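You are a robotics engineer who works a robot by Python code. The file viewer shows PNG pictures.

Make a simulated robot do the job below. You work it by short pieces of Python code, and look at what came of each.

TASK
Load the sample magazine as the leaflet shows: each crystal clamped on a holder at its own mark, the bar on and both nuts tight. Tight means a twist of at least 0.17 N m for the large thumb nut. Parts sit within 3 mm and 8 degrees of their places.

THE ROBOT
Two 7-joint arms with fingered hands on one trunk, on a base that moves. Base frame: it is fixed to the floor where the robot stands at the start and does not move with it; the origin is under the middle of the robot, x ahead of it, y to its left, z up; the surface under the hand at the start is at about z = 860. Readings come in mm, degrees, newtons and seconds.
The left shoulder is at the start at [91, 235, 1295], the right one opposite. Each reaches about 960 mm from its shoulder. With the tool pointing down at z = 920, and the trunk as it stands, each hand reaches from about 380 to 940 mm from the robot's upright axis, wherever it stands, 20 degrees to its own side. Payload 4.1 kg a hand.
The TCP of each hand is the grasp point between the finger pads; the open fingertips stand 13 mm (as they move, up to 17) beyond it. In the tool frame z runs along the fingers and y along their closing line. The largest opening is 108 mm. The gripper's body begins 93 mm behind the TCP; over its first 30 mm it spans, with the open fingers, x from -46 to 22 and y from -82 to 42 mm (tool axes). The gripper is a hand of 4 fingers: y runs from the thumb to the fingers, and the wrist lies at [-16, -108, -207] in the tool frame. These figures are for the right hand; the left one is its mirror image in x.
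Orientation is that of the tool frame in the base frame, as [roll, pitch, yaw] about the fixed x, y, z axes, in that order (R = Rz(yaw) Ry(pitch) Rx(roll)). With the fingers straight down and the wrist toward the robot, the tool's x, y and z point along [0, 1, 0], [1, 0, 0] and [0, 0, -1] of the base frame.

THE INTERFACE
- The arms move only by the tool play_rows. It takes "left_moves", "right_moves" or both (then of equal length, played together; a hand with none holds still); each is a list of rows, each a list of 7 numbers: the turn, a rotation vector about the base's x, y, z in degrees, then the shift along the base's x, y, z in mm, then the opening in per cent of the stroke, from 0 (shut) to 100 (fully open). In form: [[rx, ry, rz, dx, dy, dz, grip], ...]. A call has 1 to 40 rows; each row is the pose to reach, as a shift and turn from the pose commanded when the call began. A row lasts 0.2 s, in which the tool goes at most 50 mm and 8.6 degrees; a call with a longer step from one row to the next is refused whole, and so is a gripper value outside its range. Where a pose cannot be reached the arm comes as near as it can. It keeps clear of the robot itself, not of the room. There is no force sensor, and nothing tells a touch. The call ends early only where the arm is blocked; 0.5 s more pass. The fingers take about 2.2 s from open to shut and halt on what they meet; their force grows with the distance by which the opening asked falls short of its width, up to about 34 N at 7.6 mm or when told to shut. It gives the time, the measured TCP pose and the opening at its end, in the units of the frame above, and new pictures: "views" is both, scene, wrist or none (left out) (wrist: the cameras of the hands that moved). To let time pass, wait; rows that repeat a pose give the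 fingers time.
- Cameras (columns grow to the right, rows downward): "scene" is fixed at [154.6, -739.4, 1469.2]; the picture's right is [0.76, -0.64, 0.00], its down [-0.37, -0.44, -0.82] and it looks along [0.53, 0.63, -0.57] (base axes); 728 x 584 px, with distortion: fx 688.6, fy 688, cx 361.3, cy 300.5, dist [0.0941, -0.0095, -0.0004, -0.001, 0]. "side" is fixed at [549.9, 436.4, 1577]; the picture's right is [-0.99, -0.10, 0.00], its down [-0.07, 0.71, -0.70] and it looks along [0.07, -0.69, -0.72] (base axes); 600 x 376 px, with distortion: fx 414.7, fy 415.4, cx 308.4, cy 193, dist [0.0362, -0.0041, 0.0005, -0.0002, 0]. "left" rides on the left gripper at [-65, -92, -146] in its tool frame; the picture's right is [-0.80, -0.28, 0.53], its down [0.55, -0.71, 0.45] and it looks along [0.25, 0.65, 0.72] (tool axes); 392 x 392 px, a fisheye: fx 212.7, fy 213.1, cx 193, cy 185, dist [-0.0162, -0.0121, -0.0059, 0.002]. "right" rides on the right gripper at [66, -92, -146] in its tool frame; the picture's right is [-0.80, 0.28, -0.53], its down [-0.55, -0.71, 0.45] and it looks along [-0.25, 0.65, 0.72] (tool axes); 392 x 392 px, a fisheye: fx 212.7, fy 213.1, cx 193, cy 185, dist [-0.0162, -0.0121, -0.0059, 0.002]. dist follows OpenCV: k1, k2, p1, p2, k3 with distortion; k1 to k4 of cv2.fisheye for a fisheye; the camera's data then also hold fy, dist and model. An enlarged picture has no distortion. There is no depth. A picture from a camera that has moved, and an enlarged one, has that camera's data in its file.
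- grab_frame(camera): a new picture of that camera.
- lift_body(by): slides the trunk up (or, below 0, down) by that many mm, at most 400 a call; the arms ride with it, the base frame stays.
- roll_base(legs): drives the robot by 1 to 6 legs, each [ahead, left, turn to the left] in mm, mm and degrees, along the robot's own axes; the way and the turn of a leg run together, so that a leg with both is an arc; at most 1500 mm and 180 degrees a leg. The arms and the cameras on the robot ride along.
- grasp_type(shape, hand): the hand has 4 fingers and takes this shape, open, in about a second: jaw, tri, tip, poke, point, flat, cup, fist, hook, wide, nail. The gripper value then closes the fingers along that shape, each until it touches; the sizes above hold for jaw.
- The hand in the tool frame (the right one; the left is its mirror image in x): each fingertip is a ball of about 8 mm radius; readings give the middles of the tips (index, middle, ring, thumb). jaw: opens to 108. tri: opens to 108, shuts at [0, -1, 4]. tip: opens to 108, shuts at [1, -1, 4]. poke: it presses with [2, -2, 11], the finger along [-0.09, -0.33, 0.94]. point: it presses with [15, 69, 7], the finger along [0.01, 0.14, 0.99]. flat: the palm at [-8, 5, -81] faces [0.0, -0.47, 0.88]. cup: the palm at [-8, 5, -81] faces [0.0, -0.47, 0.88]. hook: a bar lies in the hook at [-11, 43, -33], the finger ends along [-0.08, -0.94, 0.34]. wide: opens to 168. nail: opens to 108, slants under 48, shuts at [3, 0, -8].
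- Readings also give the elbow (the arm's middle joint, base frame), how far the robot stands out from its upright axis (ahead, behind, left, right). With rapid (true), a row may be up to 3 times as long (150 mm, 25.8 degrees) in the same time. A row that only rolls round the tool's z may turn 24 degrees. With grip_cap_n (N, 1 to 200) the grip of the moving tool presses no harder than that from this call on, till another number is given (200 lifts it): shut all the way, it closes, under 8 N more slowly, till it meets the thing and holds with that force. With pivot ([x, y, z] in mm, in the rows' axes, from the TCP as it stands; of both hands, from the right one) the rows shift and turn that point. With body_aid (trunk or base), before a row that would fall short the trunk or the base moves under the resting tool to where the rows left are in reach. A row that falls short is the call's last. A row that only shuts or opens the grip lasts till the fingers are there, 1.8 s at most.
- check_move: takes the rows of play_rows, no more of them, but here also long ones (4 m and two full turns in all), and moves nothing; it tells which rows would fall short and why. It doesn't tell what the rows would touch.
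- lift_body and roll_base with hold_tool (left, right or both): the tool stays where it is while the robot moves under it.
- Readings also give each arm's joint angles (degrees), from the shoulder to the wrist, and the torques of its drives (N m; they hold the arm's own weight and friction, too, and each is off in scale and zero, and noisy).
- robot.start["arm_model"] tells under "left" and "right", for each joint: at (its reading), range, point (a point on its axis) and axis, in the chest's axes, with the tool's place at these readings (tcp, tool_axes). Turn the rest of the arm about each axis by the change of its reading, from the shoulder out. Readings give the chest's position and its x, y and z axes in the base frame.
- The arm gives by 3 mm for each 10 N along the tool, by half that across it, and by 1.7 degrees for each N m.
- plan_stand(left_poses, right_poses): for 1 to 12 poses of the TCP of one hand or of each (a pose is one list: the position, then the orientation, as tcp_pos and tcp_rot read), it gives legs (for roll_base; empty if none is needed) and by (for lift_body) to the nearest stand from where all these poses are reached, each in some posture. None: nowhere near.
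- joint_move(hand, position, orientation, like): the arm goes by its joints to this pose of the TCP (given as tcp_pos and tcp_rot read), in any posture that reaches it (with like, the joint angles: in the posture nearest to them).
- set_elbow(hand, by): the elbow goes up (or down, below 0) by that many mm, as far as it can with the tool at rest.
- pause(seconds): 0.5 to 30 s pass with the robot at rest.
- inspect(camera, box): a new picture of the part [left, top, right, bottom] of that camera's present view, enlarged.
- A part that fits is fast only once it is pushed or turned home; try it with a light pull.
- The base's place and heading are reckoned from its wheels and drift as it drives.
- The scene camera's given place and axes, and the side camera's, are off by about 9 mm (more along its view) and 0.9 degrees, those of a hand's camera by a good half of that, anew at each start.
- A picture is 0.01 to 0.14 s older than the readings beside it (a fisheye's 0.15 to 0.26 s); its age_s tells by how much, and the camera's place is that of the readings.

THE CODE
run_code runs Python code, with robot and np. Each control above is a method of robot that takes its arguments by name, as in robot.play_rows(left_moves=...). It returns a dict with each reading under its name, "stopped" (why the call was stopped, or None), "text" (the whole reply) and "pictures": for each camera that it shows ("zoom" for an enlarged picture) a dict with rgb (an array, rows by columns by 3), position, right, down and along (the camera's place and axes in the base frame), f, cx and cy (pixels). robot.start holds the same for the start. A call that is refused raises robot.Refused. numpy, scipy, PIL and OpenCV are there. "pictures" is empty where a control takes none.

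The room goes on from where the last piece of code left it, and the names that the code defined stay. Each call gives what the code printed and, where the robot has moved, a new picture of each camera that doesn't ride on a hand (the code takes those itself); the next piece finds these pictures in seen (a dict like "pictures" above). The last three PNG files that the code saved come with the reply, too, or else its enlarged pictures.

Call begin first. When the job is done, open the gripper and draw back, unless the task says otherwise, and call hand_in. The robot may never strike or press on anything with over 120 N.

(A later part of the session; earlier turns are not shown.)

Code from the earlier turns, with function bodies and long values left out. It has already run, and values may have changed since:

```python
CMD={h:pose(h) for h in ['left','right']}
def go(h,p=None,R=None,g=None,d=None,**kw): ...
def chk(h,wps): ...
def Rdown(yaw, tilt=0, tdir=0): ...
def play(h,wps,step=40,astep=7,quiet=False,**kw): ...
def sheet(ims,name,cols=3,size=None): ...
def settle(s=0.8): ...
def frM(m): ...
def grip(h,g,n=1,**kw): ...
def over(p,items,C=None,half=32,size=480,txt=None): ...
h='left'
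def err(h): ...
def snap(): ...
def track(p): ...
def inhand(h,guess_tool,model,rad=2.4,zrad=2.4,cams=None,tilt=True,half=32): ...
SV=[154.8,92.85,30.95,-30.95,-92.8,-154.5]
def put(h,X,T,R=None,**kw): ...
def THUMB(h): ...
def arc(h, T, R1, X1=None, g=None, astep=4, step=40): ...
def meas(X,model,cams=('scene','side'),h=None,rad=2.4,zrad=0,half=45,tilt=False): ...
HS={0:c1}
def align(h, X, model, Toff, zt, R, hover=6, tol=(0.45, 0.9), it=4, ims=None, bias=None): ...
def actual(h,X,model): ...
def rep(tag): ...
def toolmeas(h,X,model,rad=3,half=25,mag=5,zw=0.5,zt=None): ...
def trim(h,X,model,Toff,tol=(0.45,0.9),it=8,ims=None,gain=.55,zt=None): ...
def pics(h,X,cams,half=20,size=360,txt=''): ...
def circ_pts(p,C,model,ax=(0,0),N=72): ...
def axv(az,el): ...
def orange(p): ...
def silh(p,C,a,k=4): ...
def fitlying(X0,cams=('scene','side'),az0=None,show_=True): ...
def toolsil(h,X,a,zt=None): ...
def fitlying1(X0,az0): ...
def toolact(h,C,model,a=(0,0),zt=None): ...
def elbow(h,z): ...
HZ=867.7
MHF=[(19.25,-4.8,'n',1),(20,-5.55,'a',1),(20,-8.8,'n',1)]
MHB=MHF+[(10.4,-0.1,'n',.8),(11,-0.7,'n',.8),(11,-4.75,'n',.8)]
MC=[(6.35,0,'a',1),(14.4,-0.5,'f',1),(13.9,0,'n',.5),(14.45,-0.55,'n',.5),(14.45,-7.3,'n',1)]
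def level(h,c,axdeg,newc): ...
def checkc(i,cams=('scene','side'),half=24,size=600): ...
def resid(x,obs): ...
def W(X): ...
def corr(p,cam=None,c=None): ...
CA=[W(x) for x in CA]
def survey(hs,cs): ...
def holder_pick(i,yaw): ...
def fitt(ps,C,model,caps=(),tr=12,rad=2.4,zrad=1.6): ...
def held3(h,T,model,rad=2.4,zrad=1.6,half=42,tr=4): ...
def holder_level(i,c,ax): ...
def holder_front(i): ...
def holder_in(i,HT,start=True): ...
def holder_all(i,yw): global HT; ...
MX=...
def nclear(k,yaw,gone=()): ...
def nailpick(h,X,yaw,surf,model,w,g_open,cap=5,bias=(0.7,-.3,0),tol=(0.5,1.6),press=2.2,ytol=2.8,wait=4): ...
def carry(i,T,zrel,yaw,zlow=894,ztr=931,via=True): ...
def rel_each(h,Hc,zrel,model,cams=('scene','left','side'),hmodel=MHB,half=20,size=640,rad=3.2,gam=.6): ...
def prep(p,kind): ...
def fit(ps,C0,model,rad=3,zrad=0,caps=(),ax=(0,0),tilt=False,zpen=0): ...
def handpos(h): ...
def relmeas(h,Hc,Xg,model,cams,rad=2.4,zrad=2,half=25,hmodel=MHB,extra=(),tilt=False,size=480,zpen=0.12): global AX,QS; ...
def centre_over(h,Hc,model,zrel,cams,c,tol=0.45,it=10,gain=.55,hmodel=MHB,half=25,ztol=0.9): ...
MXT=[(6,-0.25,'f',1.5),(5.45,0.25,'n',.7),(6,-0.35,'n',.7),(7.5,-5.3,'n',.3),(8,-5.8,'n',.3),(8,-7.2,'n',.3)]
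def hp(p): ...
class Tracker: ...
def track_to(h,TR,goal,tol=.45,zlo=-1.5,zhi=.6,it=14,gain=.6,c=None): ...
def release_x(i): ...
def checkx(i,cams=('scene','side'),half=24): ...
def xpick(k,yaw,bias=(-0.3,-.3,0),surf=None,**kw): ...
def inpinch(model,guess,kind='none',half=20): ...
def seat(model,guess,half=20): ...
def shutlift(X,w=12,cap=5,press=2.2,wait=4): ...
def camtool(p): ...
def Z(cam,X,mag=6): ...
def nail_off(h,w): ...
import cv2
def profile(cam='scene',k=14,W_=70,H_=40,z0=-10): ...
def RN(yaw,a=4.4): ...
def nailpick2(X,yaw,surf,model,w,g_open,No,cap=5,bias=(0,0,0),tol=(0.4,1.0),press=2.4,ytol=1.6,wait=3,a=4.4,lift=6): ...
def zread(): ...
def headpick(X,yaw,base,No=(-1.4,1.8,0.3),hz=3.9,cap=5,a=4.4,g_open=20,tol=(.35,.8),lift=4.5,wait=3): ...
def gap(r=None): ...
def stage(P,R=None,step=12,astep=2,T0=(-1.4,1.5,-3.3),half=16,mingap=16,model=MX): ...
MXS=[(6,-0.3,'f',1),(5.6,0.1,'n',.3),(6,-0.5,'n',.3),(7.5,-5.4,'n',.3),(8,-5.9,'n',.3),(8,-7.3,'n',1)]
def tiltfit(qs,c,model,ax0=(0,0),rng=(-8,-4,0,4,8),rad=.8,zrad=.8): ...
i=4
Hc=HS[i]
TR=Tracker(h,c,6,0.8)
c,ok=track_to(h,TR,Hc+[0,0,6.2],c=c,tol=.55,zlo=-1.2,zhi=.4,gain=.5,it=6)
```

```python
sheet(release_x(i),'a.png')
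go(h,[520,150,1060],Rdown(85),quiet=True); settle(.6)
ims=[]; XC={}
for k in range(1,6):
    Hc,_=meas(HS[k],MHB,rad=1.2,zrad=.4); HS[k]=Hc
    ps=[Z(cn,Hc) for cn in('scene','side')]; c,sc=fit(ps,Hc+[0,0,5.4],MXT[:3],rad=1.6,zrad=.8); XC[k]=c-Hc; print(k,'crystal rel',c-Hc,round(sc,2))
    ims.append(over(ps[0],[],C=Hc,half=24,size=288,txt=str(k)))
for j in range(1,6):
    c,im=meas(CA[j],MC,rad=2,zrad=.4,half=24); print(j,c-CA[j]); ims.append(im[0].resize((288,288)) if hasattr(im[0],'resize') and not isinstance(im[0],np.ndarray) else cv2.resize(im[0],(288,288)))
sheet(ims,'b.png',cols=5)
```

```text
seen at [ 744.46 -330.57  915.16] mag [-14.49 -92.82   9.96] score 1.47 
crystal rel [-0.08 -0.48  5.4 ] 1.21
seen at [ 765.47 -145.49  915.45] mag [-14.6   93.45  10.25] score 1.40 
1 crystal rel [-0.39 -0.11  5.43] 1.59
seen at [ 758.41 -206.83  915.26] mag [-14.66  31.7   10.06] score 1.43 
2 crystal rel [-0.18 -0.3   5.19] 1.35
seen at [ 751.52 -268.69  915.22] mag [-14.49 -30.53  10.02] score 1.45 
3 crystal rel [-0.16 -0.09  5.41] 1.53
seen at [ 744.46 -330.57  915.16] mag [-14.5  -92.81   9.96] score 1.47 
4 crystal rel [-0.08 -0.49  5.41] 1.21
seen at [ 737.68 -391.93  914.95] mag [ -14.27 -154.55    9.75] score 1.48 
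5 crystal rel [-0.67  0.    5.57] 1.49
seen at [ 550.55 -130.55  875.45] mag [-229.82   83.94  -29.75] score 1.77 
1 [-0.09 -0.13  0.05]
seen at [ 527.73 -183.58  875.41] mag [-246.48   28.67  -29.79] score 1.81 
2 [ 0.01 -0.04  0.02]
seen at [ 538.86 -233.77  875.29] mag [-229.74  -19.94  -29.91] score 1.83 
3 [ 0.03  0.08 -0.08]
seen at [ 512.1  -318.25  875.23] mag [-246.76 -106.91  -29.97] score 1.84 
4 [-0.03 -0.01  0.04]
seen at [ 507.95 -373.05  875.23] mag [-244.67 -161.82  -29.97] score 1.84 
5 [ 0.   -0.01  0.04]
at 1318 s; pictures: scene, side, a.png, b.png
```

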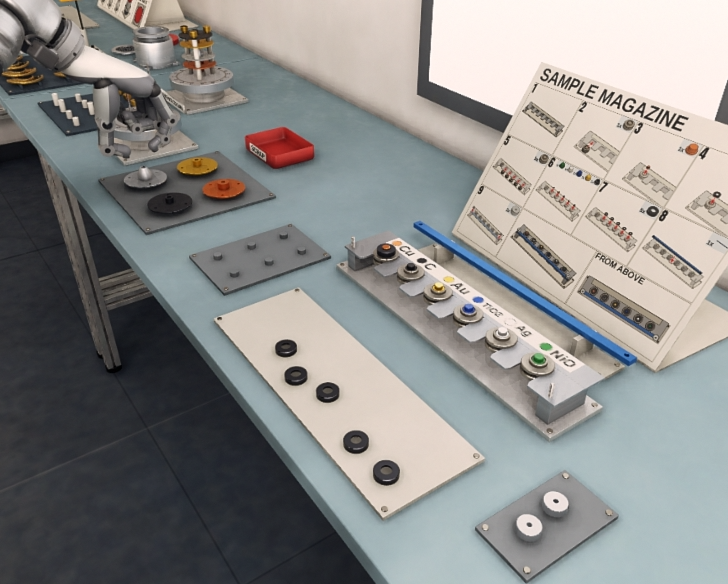

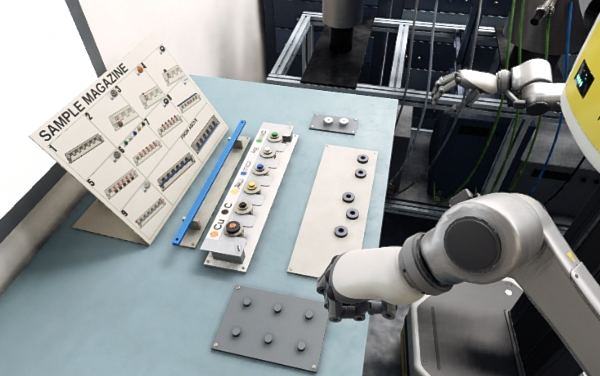

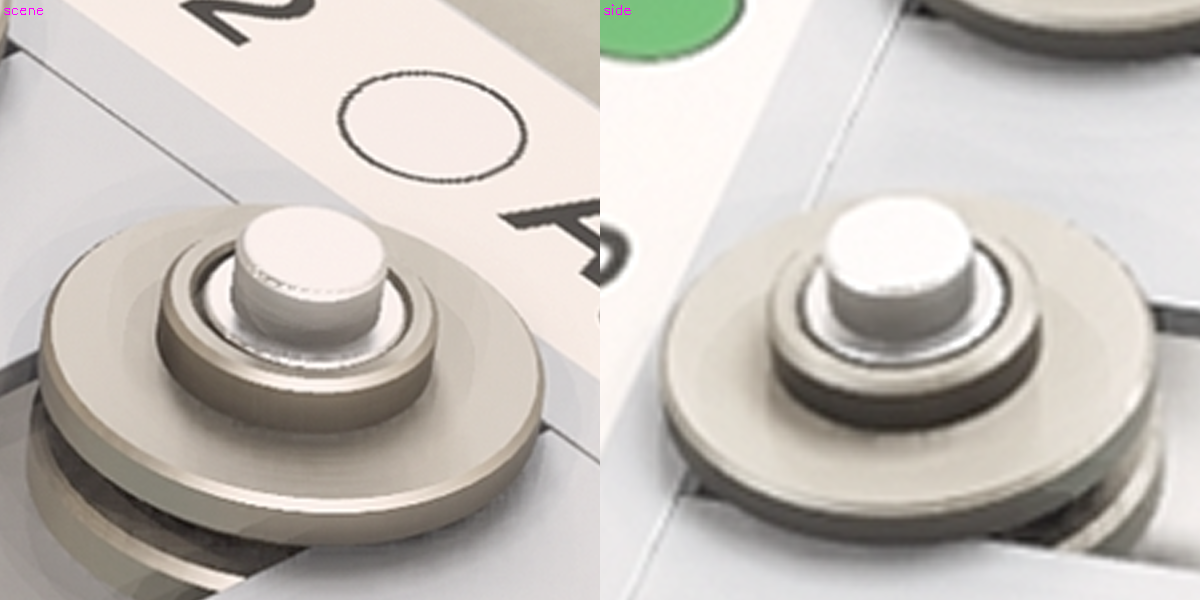

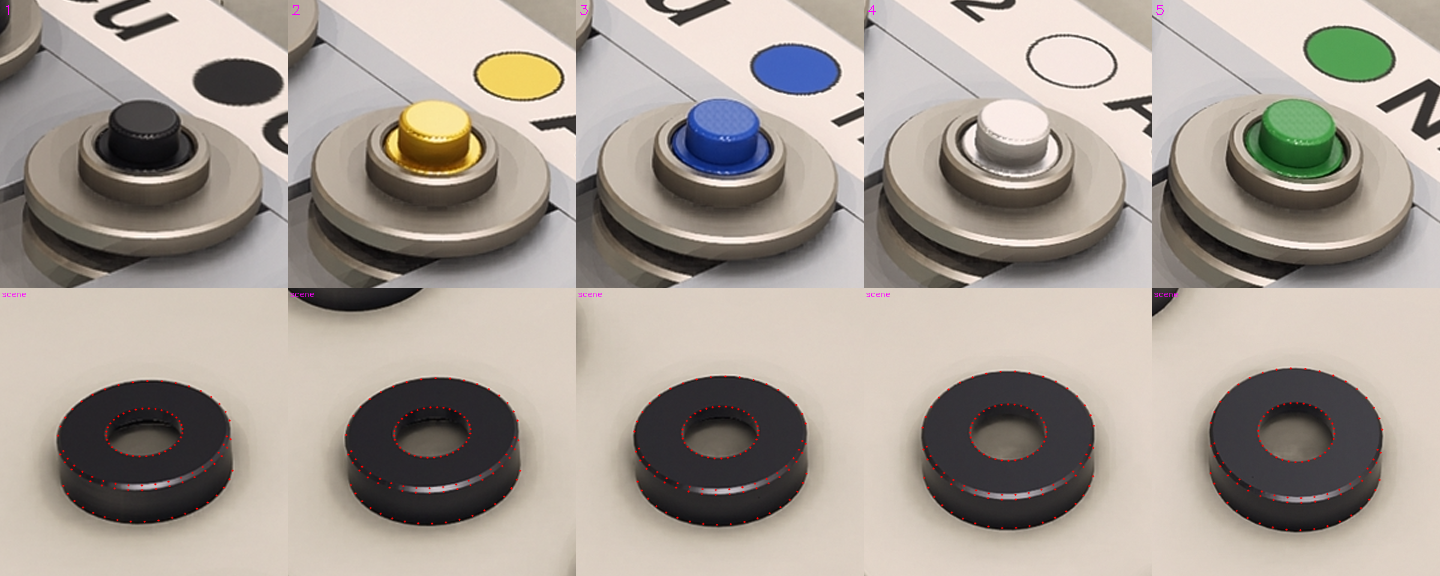

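```python
def headpick(X,yaw,base,No=(-1.4,1.8,0.3),hz=3.9,cap=5,a=4.4,g_open=20,tol=(.35,.8),lift=4.5,wait=3,model=MX,half=18):
    R=RN(yaw,a); No=np.array(No,float); ims=[]
    Pg=np.r_[X[:2],base+hz]-R.apply(No)
    def tgt(dz): return No+R.inv().apply([0,0,X[2]-base-hz-dz])
    go(h,Pg+[0,0,12],R,step=15,g=g_open,quiet=True); trim(h,X,model,tgt(12),tol=(.8,1.5),it=3,gain=.8)
    go(h,np.r_[CMD[h][0][:2],Pg[2]+.4],step=2,quiet=True)
    zs=[]
    for k in range(10):
        settle(.5); z=zread(); zs.append(z-CMD[h][0][2]); z=CMD[h][0][2]+np.mean(zs[-3:])
        T,c,sc,im=toolmeas(h,X,model,zt=z); e=T-tgt(z-Pg[2]); ez=Pg[2]-z; print('  off',e[:2],'z',round(-ez,2),round(sc,2))
        if abs(e[0])<tol[0] and abs(e[1])<tol[1] and abs(ez)<.6 and k>0: break
        if k==9: print('not centred'); return [im],False
        dd=R.apply([e[0],e[1],0])*.7; dd[2]=ez*.6 if abs(ez)>.4 else 0
        go(h,d=dd,step=1.5,quiet=True)
    ims.append(im)
    r=grip(h,0,grip_cap_n=cap); r=settle(.5); o0=gap()
    ims+=pics(h,X+[0,0,-1],['scene'],half=half,size=480,txt='shut')
    go(h,d=[0,0,lift],step=3,quiet=True); r=settle(.6); o1=gap()
    ims+=pics(h,X+[0,0,2],['scene'],half=half,size=480,txt='lifted')
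    r=settle(wait); o2=gap(); print(' gap',o0,o1,o2,r[h+'_fingertips'][0],r[h+'_fingertips'][3])
    ims+=pics(h,X+[0,0,2],[h,'scene'],half=half,size=480,txt='later')
    return ims,o2>17
NC=(-0.5,1.8,0.3)
def cappick(j,yaw=68):
    X=CA[j]
    go(h,[X[0],X[1],950],RN(yaw,2.8),g=38,quiet=True); elbow(h,1190); settle(.5)
    c,im=meas(X,MC,cams=('scene',),rad=2,half=24)
    if np.linalg.norm(c-X)>1: raise RuntimeError('moved')
    go(h,[X[0],X[1],910],step=15,quiet=True)
    ims,ok=headpick(X,yaw,HZ,No=NC,hz=3.0,a=2.8,g_open=38,tol=(.5,1.0),lift=6,model=MC,half=26)
    T,im=seat(MC,[-.5,1.5,-3.8],half=26); return ims+[im],T
for j in range(1,6): print(j,chk(h,[(CA[j]+[0,0,80],RN(68,2.8),38),(CA[j]+[0,0,-5],RN(68,2.8),38)]))
ims,T=cappick(1); sheet(ims,'a.png',cols=3)
```

```text
1 every row is in reach
left fingertips at the last pose, as now bent (base frame): [[569.0, -140.0, 879.0], [549.0, -120.0, 921.0], [551.0, -102.0, 930.0], [532.0, -123.0, 878.0]]
2 every row is in reach
left fingertips at the last pose, as now bent (base frame): [[546.0, -193.0, 879.0], [526.0, -173.0, 921.0], [528.0, -155.0, 930.0], [509.0, -176.0, 878.0]]
3 every row is in reach
left fingertips at the last pose, as now bent (base frame): [[557.0, -243.0, 879.0], [537.0, -223.0, 921.0], [540.0, -205.0, 930.0], [520.0, -226.0, 878.0]]
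4 every row is in reach
left fingertips at the last pose, as now bent (base frame): [[530.0, -328.0, 879.0], [510.0, -308.0, 921.0], [513.0, -290.0, 930.0], [493.0, -311.0, 878.0]]
5 every row is in reach
left fingertips at the last pose, as now bent (base frame): [[526.0, -383.0, 879.0], [506.0, -363.0, 921.0], [509.0, -344.0, 930.0], [489.0, -365.0, 878.0]]
elbow [386.0, 267.2, 1186.2] [55.7, 53.5, -83.8, 131.9, 19.1, -69.7, 81.4] None
seen at [ 550.42 -130.43  875.4 ] mag [-229.97   84.05  -29.8 ] score 1.50 
  trim 0 off in tool [ 1.73 -0.63] score 1.45 read err [ 1.36 -0.82  0.39]
  trim 1 off in tool [ 0.22 -0.99] score 1.45 read err [ 0.81 -1.2  -0.79]
  off [-1.22 -1.08] z -0.56 1.33
  off [-0.52  0.25] z 0.53 1.34
  off [-0.15 -0.54] z 0.44 1.32
 gap 37.4 37.4 37.4 [-1.7, 19.2, -7.7] [-1.2, -18.2, -9.1]
 sits in tool at [-1.11  2.38 -3.76] score 0.86
at 1339 s; pictures: scene, side, a.png
```

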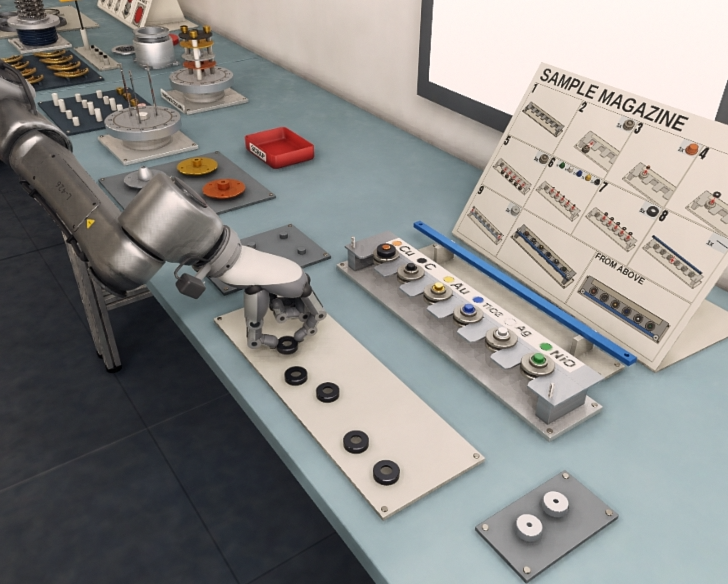

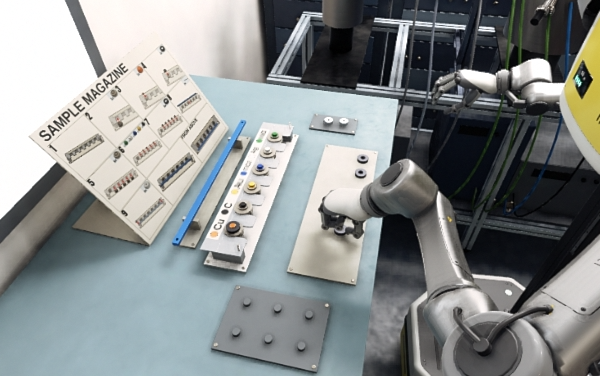

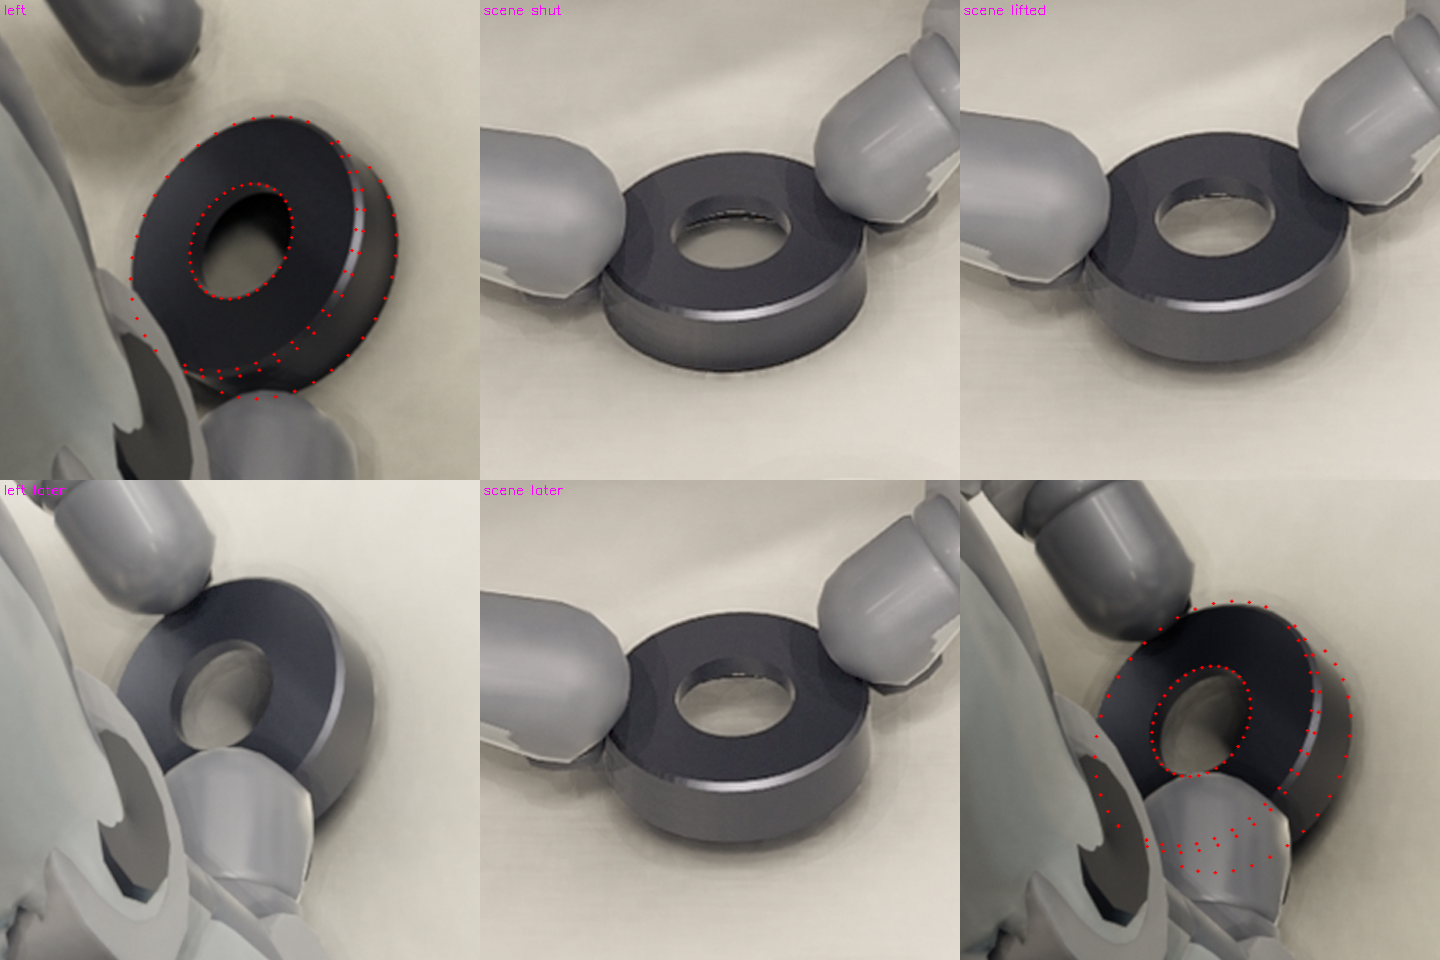

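```python
TCp=np.array([-.9,2.2,-3.5])
def capcarry(i,yaw=66):
    Hc=HS[i]; R=RN(yaw,2.8); Ph=Hc+[0,0,15.5]-R.apply(TCp); P0,R0=CMD[h]
    play(h,[(np.r_[P0[:2],884],R0,0,5),(np.r_[frM([-150,SV[i],0])[:2],886],R,0,12)],astep=2.5,quiet=True); settle(.5); print('gap',gap())
    if gap()<33: raise RuntimeError('lost')
    play(h,[(np.r_[frM([-110,SV[i],0])[:2],935],R,0,9),(np.r_[Ph[:2],935],R,0,10),(Ph,R,0,3)],quiet=True); settle(.5); print('gap',gap())
    if gap()<33: raise RuntimeError('lost')
    return relmeas(h,Hc,Hc+[0,0,15.5],MC,['scene','left','side'],rad=3.2,zrad=1.6,half=28,hmodel=MHF,zpen=.03,tilt=True)
i=1; Hc=HS[i]
c,im=capcarry(i); sheet(im,'a.png')
```

```text
gap 36.6
gap 36.6
  rel [ 1.1 -3.3 13.5] guess [ 0.   0.  15.5] score 1.21 open 20.5 err [ 2.52 -1.56 -1.15] [ 2.74 -8.45]
at 1346 s; pictures: scene, side, a.png
```

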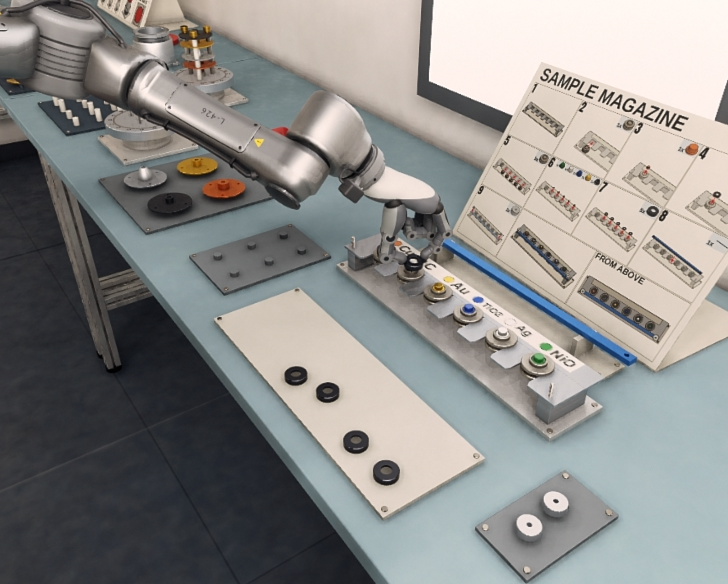

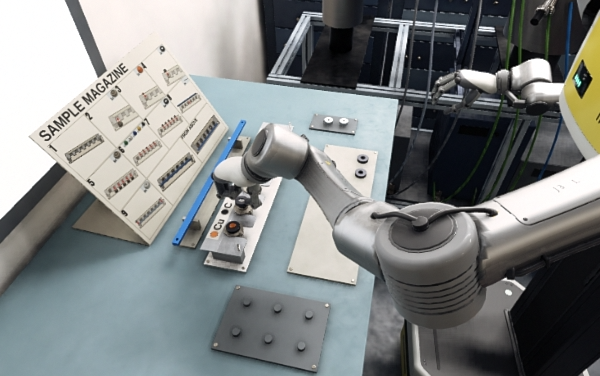

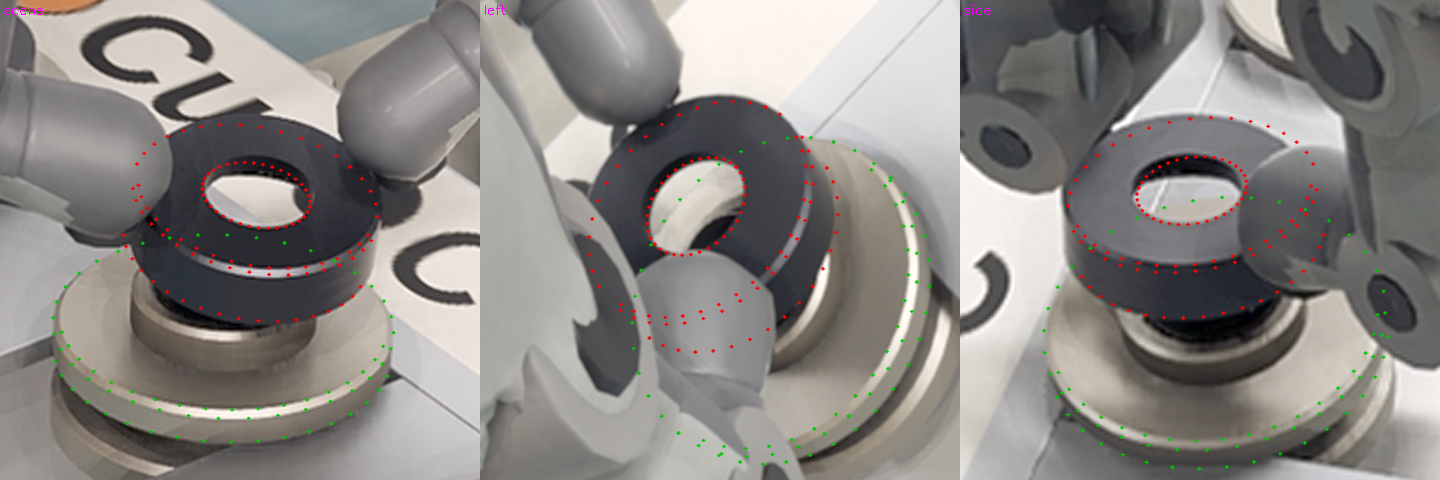

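```python
c,sc,ax=tiltfit(QS,c,MC,ax0=AX,rng=(-4,0,4)); print(c-Hc,sc,np.degrees(ax))
level(h,c,np.degrees(ax),Hc+[0,0,14.5])
c,im=relmeas(h,Hc,Hc+[0,0,14.5],MC,['scene','left','side'],rad=2.4,zrad=1.6,half=28,hmodel=MHF,zpen=.03,tilt=True); sheet(im,'a.png'); print(gap())
```

```text
1.43 [ 1.64 -3.32 13.68] [-1.26 -8.45]
    1.32 [ 1.59 -3.35 13.79] [ -1.26 -12.45]
    1.25 [ 1.19 -3.33 13.44] [ 2.74 -8.45]
    1.24 [ 1.74 -3.53 13.19] [-1.26 -4.45]
[ 1.63 -3.32 13.74] 1.5148102105394428 [-3.37 -9.  ]
  rel [-0.89  2.24 14.81] guess [ 0.   0.  14.5] score 1.27 open 19.4 err [ 1.57  0.46 -0.35] [-2.87 -1.32]
36.5
at 1348 s; pictures: scene, side, a.png
```

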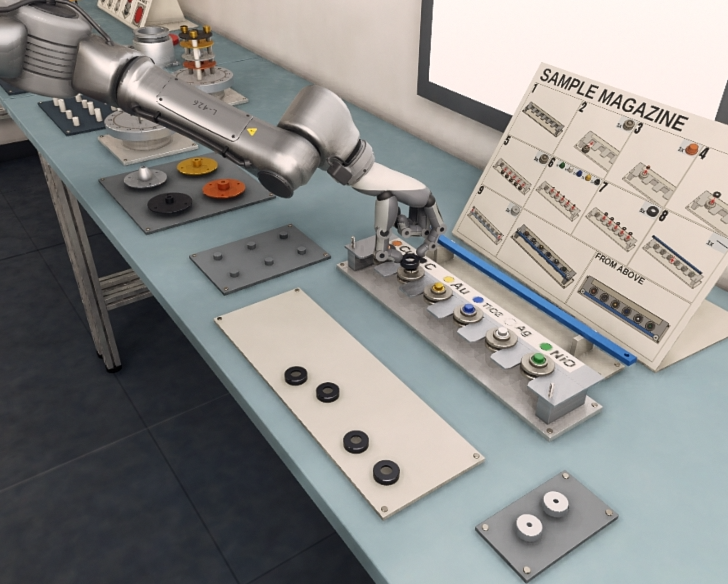

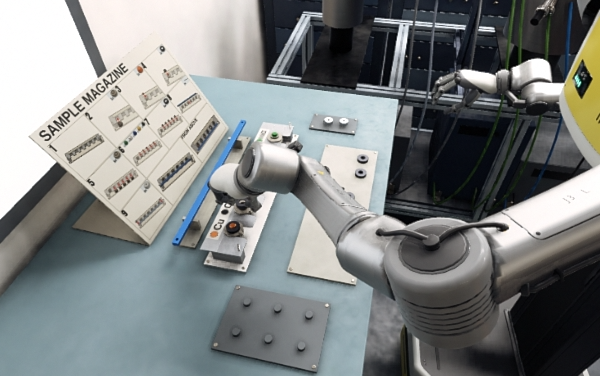

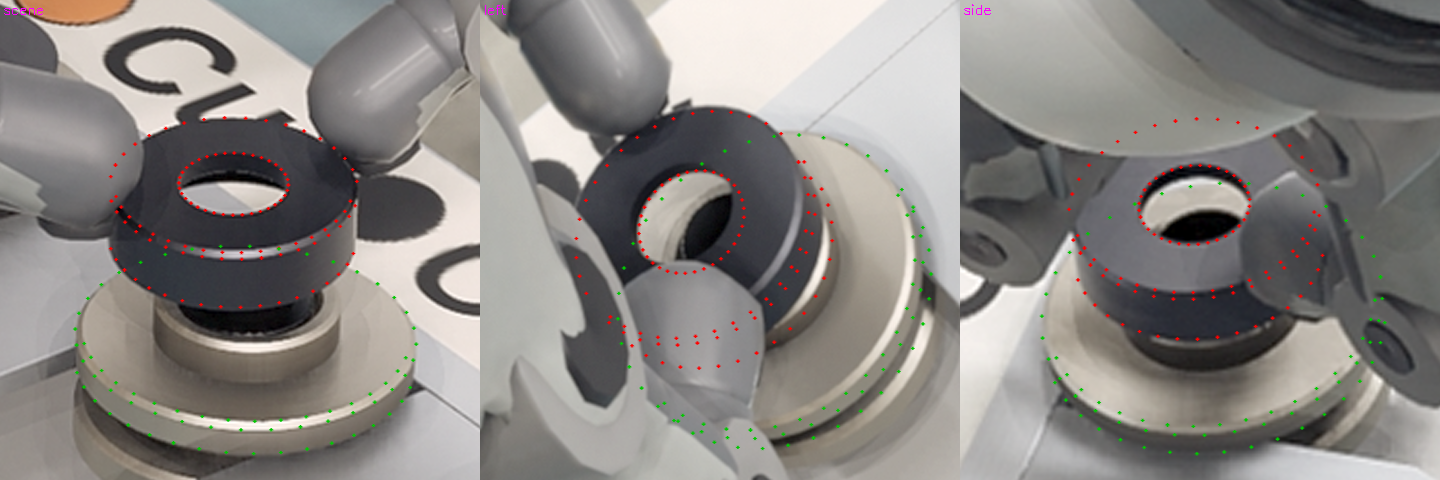

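```python
def capm(c,cams=('scene','side'),rad=1.6,zrad=1.2):
    return relmeas(h,Hc,c,MC,list(cams),rad=rad,zrad=zrad,half=26,hmodel=MHF,zpen=.03,tilt=True,size=640)
def capcentre(c,z,tol=.35,it=10,cams=('scene','side'),gain=.6):
    goal=Hc+np.r_[XC[i][:2]*.4,z]
    for k in range(it):
        e=goal-c
        if np.hypot(*e[:2])<tol and abs(e[2])<.6 and k>0: return c,im,True
        d=e*[gain,gain,gain if abs(e[2])<2 else .85]
        if np.hypot(*e[:2])>1.5: d[2]=max(d[2],(Hc[2]+11.5)-c[2]) if d[2]<0 else d[2]; d[:2]=e[:2]*.85
        go(h,d=d,step=1.2,quiet=True); settle(.5); c,im=capm(c+d,cams)
    return c,im,False
c,im=capm(c); 
level(h,c,np.degrees(AX)*.8,Hc+[0,0,13]); c,im=capm(Hc+[0,0,13],rad=2.4)
c,im,ok=capcentre(c,9.4); print(ok,gap()); sheet(im,'a.png',cols=2)
```

```text
rel [-1.08  2.22 14.84] guess [-0.89  2.24 14.81] score 1.42 open 19.4 err [ 1.57  0.46 -0.35] [-2.68 -1.01]
  rel [-0.28 -0.36 13.64] guess [ 0.  0. 13.] score 1.40 open 20.1 err [ 0.59 -1.19  0.84] [-0.67 -0.74]
  rel [-0.07 -1.24  9.4 ] guess [-0.2  -0.17 10.04] score 1.28 open 20.1 err [ 0.42 -0.68  0.45] [-0.15 -1.27]
  rel [-0.15 -0.23  9.65] guess [-0.12 -0.52  9.4 ] score 1.32 open 20.1 err [ 1.86 -1.39  1.46] [-0.49 -1.08]
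True 36.8
at 1352 s; pictures: scene, side, a.png
```

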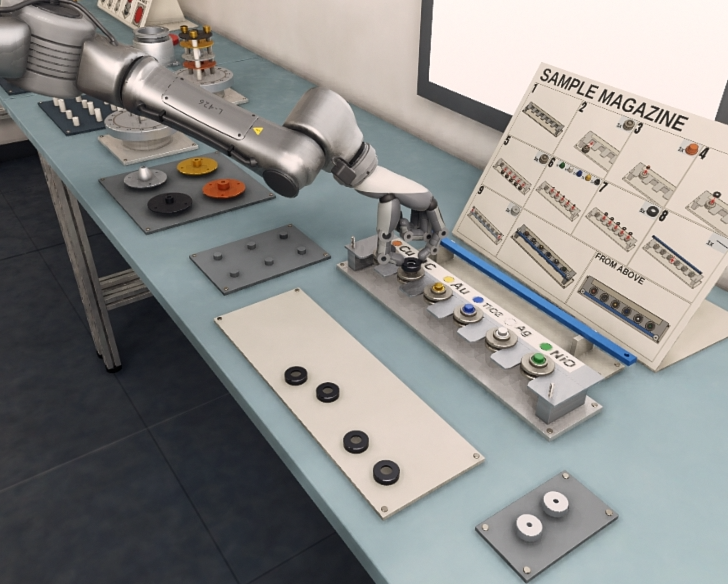

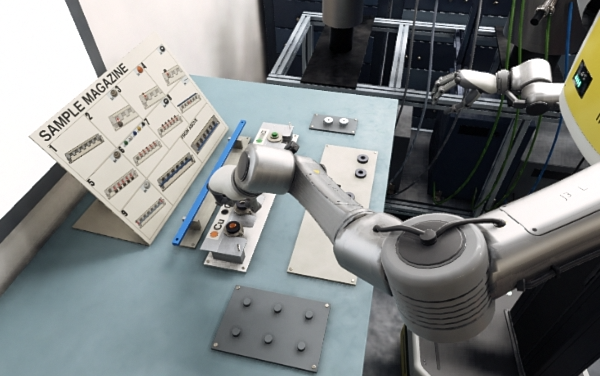

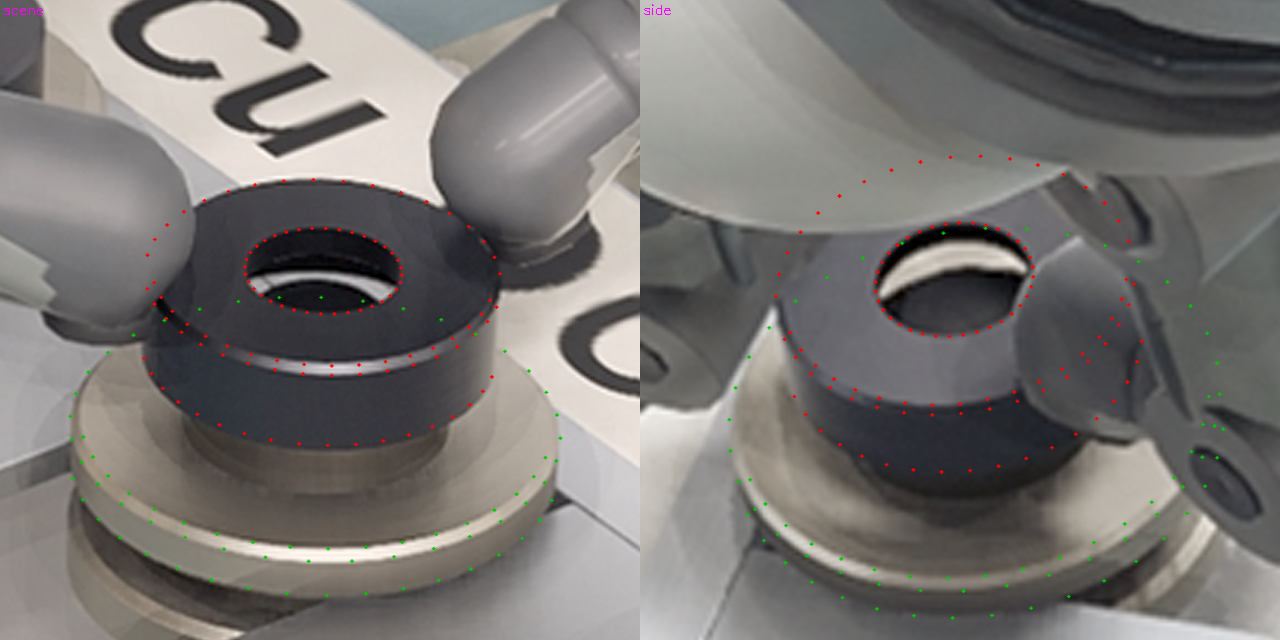

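```python
def capdown(c):
    for dz in (-2.4,-2.2,-2.0):
        go(h,d=[0,0,dz],step=.8,quiet=True); settle(.5); c,im=capm(c+[0,0,dz*.85],rad=1.2,zrad=1.6)
        e=(Hc-c)[:2]
        if np.hypot(*e)>.5 and (c-Hc)[2]>5.5:
            go(h,d=[*(e*.8),0],quiet=True); settle(.5); c,im=capm(c+[*(e*.6),0],rad=1.2)
    return c,im
c,im=capdown(c); sheet(im,'a.png',cols=2); print(gap())
```

```text
rel [ 1.06 -0.87  7.74] guess [-0.15 -0.23  7.61] score 1.32 open 19.7 err [ 1.96 -1.09  1.56] [ 0.23 -2.46]
  rel [0.21 0.14 7.29] guess [ 0.42 -0.35  7.74] score 1.30 open 19.6 err [1.41 0.01 0.56] [-0.05 -2.63]
  rel [-0.23  1.21  4.58] guess [0.21 0.14 5.42] score 1.01 open 19.6 err [0.21 0.31 0.36] [2.26 1.02]
  rel [-0.21  0.72  3.05] guess [-0.23  1.21  2.88] score 1.04 open 19.6 err [ 0.51 -0.09 -0.14] [ 1.11 -1.33]
36.6
at 1358 s; pictures: scene, side, a.png
```

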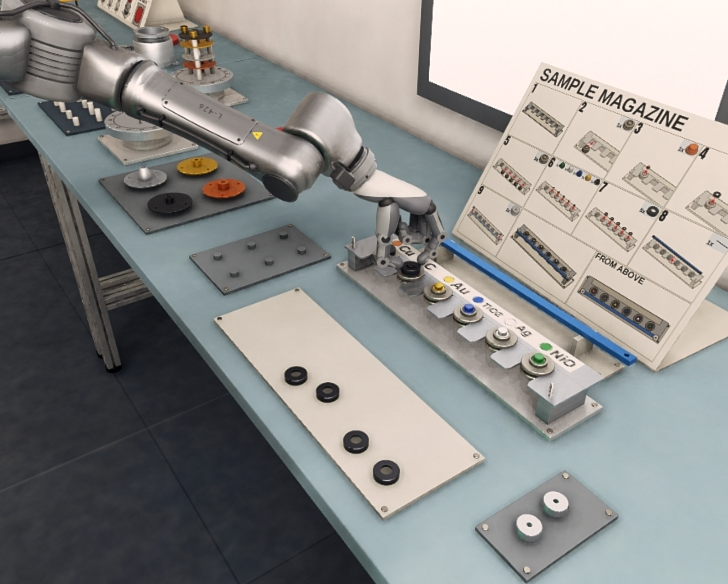

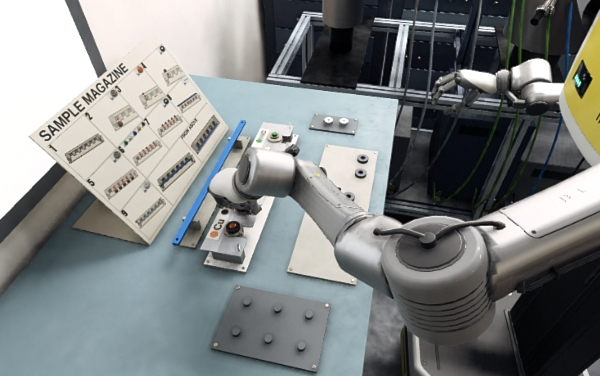

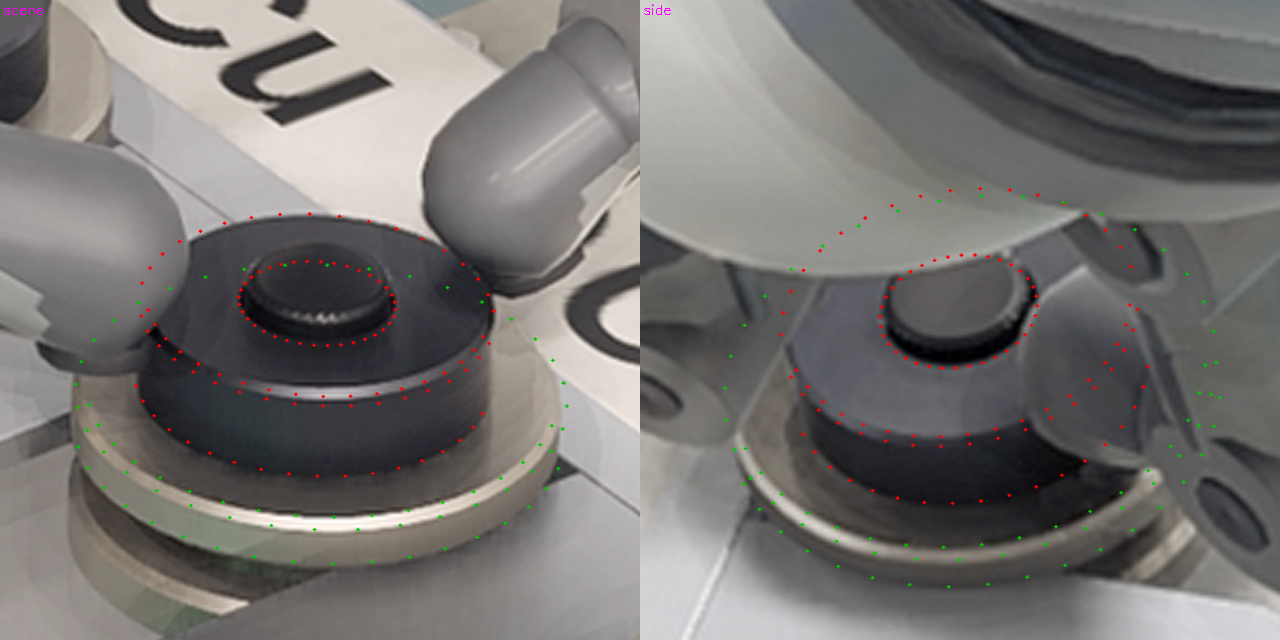

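```python
def cappress(c,press=3.5,pull=2.5):
    z0=CMD[h][0][2]; ims=[]
    go(h,d=[0,0,-press],step=.9,quiet=True); settle(.6); c1,im=capm(c,rad=1.2); ims.append(im[0]); print('pressed',gap())
    go(h,d=[0,0,press+pull],step=1.5,quiet=True); settle(.6); c2,im=capm(c+[0,0,.8],rad=1.2,zrad=2); ims.append(im[0]); print('pulled',gap())
    return c2,ims
c2,ims=cappress(c); sheet(ims,'a.png',cols=2)
```

```text
rel [-0.3   0.26  3.01] guess [-0.21  0.72  3.05] score 1.07 open 21.2 err [1.11 0.71 3.56] [-0.01 -0.37]
pressed 37.6
  rel [-0.54 -0.33  3.59] guess [-0.21  0.72  3.85] score 1.13 open 18.8 err [ 1.71 -1.59 -1.24] [-0.26 -0.76]
pulled 37.9
at 1362 s; pictures: scene, side, a.png
```

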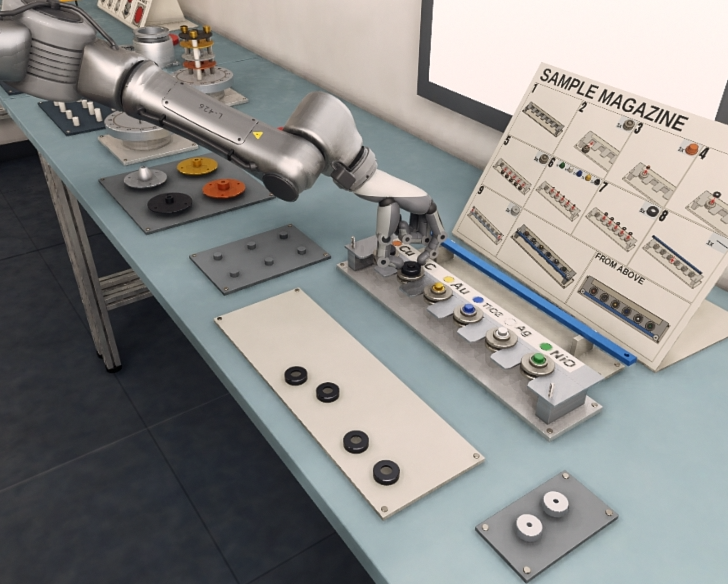

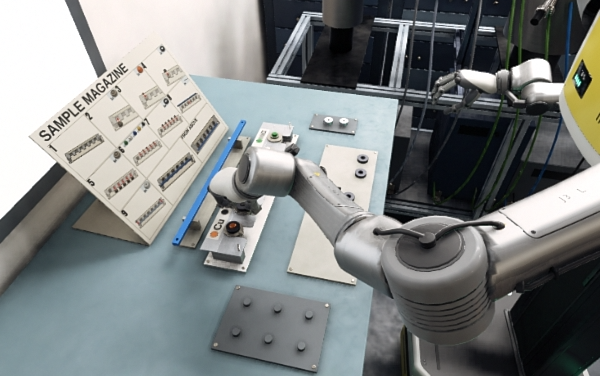

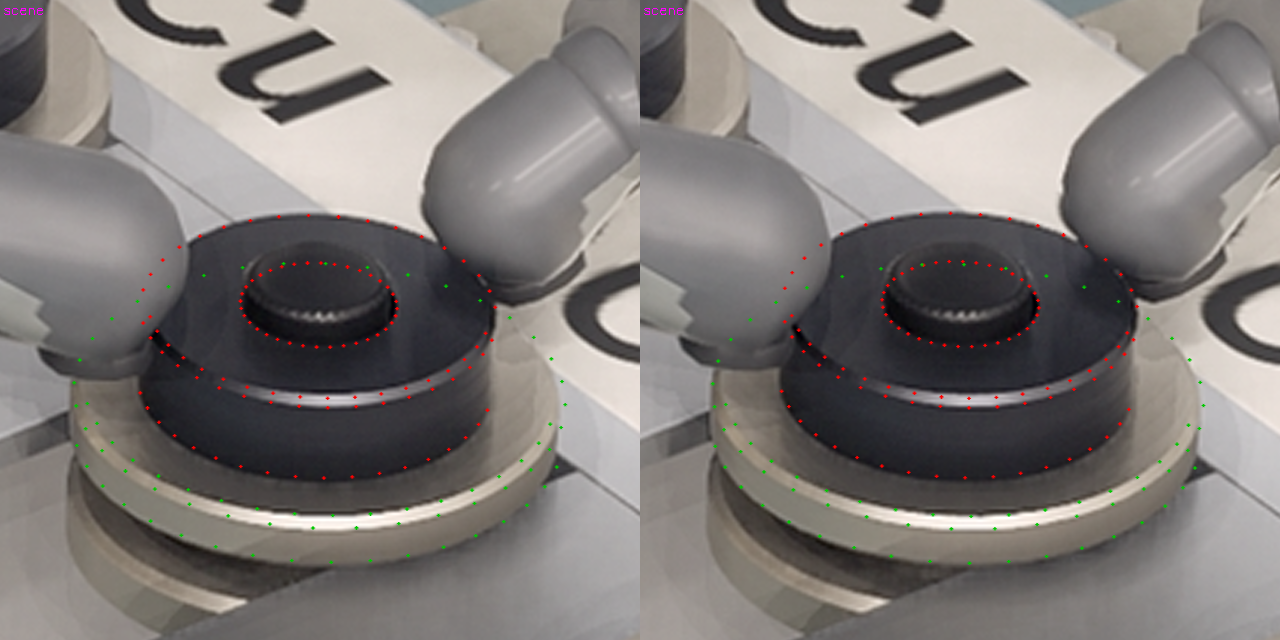

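```python
def caprelease(pull=2.5):
    go(h,d=[0,0,-pull],step=1.5,quiet=True); grip(h,33); settle(.5); go(h,d=[0,0,12],step=4,quiet=True); go(h,d=[0,0,35],step=15,quiet=True)
    go(h,[590,CMD[h][0][1]+60,985],Rdown(72),quiet=True); settle(.5)
    return checkc(i)
sheet(caprelease(),'b.png',cols=2)
ims,T=cappick(2); sheet(ims,'a.png',cols=3)
```

```text
seen at [ 765.16 -145.74  915.52] mag [-14.87  93.17  10.32] score 1.27 
cap rel [0.09 0.14 2.96] tilt [-0.02 -0.22] 1.77
seen at [ 527.63 -183.5   875.39] mag [-246.59   28.73  -29.81] score 1.53 
  trim 0 off in tool [2.1  0.21] score 1.56 read err [-1.72 -1.   -1.51]
  trim 1 off in tool [ 0.44 -0.17] score 1.54 read err [-1.11 -0.   -0.02]
  off [-0.83 -2.18] z 0.51 1.35
  off [-0.26 -0.22] z -0.02 1.36
 gap 36.5 35.3 37.2 [-1.7, 17.0, -6.5] [-0.3, -20.2, -9.0]
 sits in tool at [-1.7   0.8  -3.83] score 0.85
at 1385 s; pictures: scene, side, b.png, a.png
```

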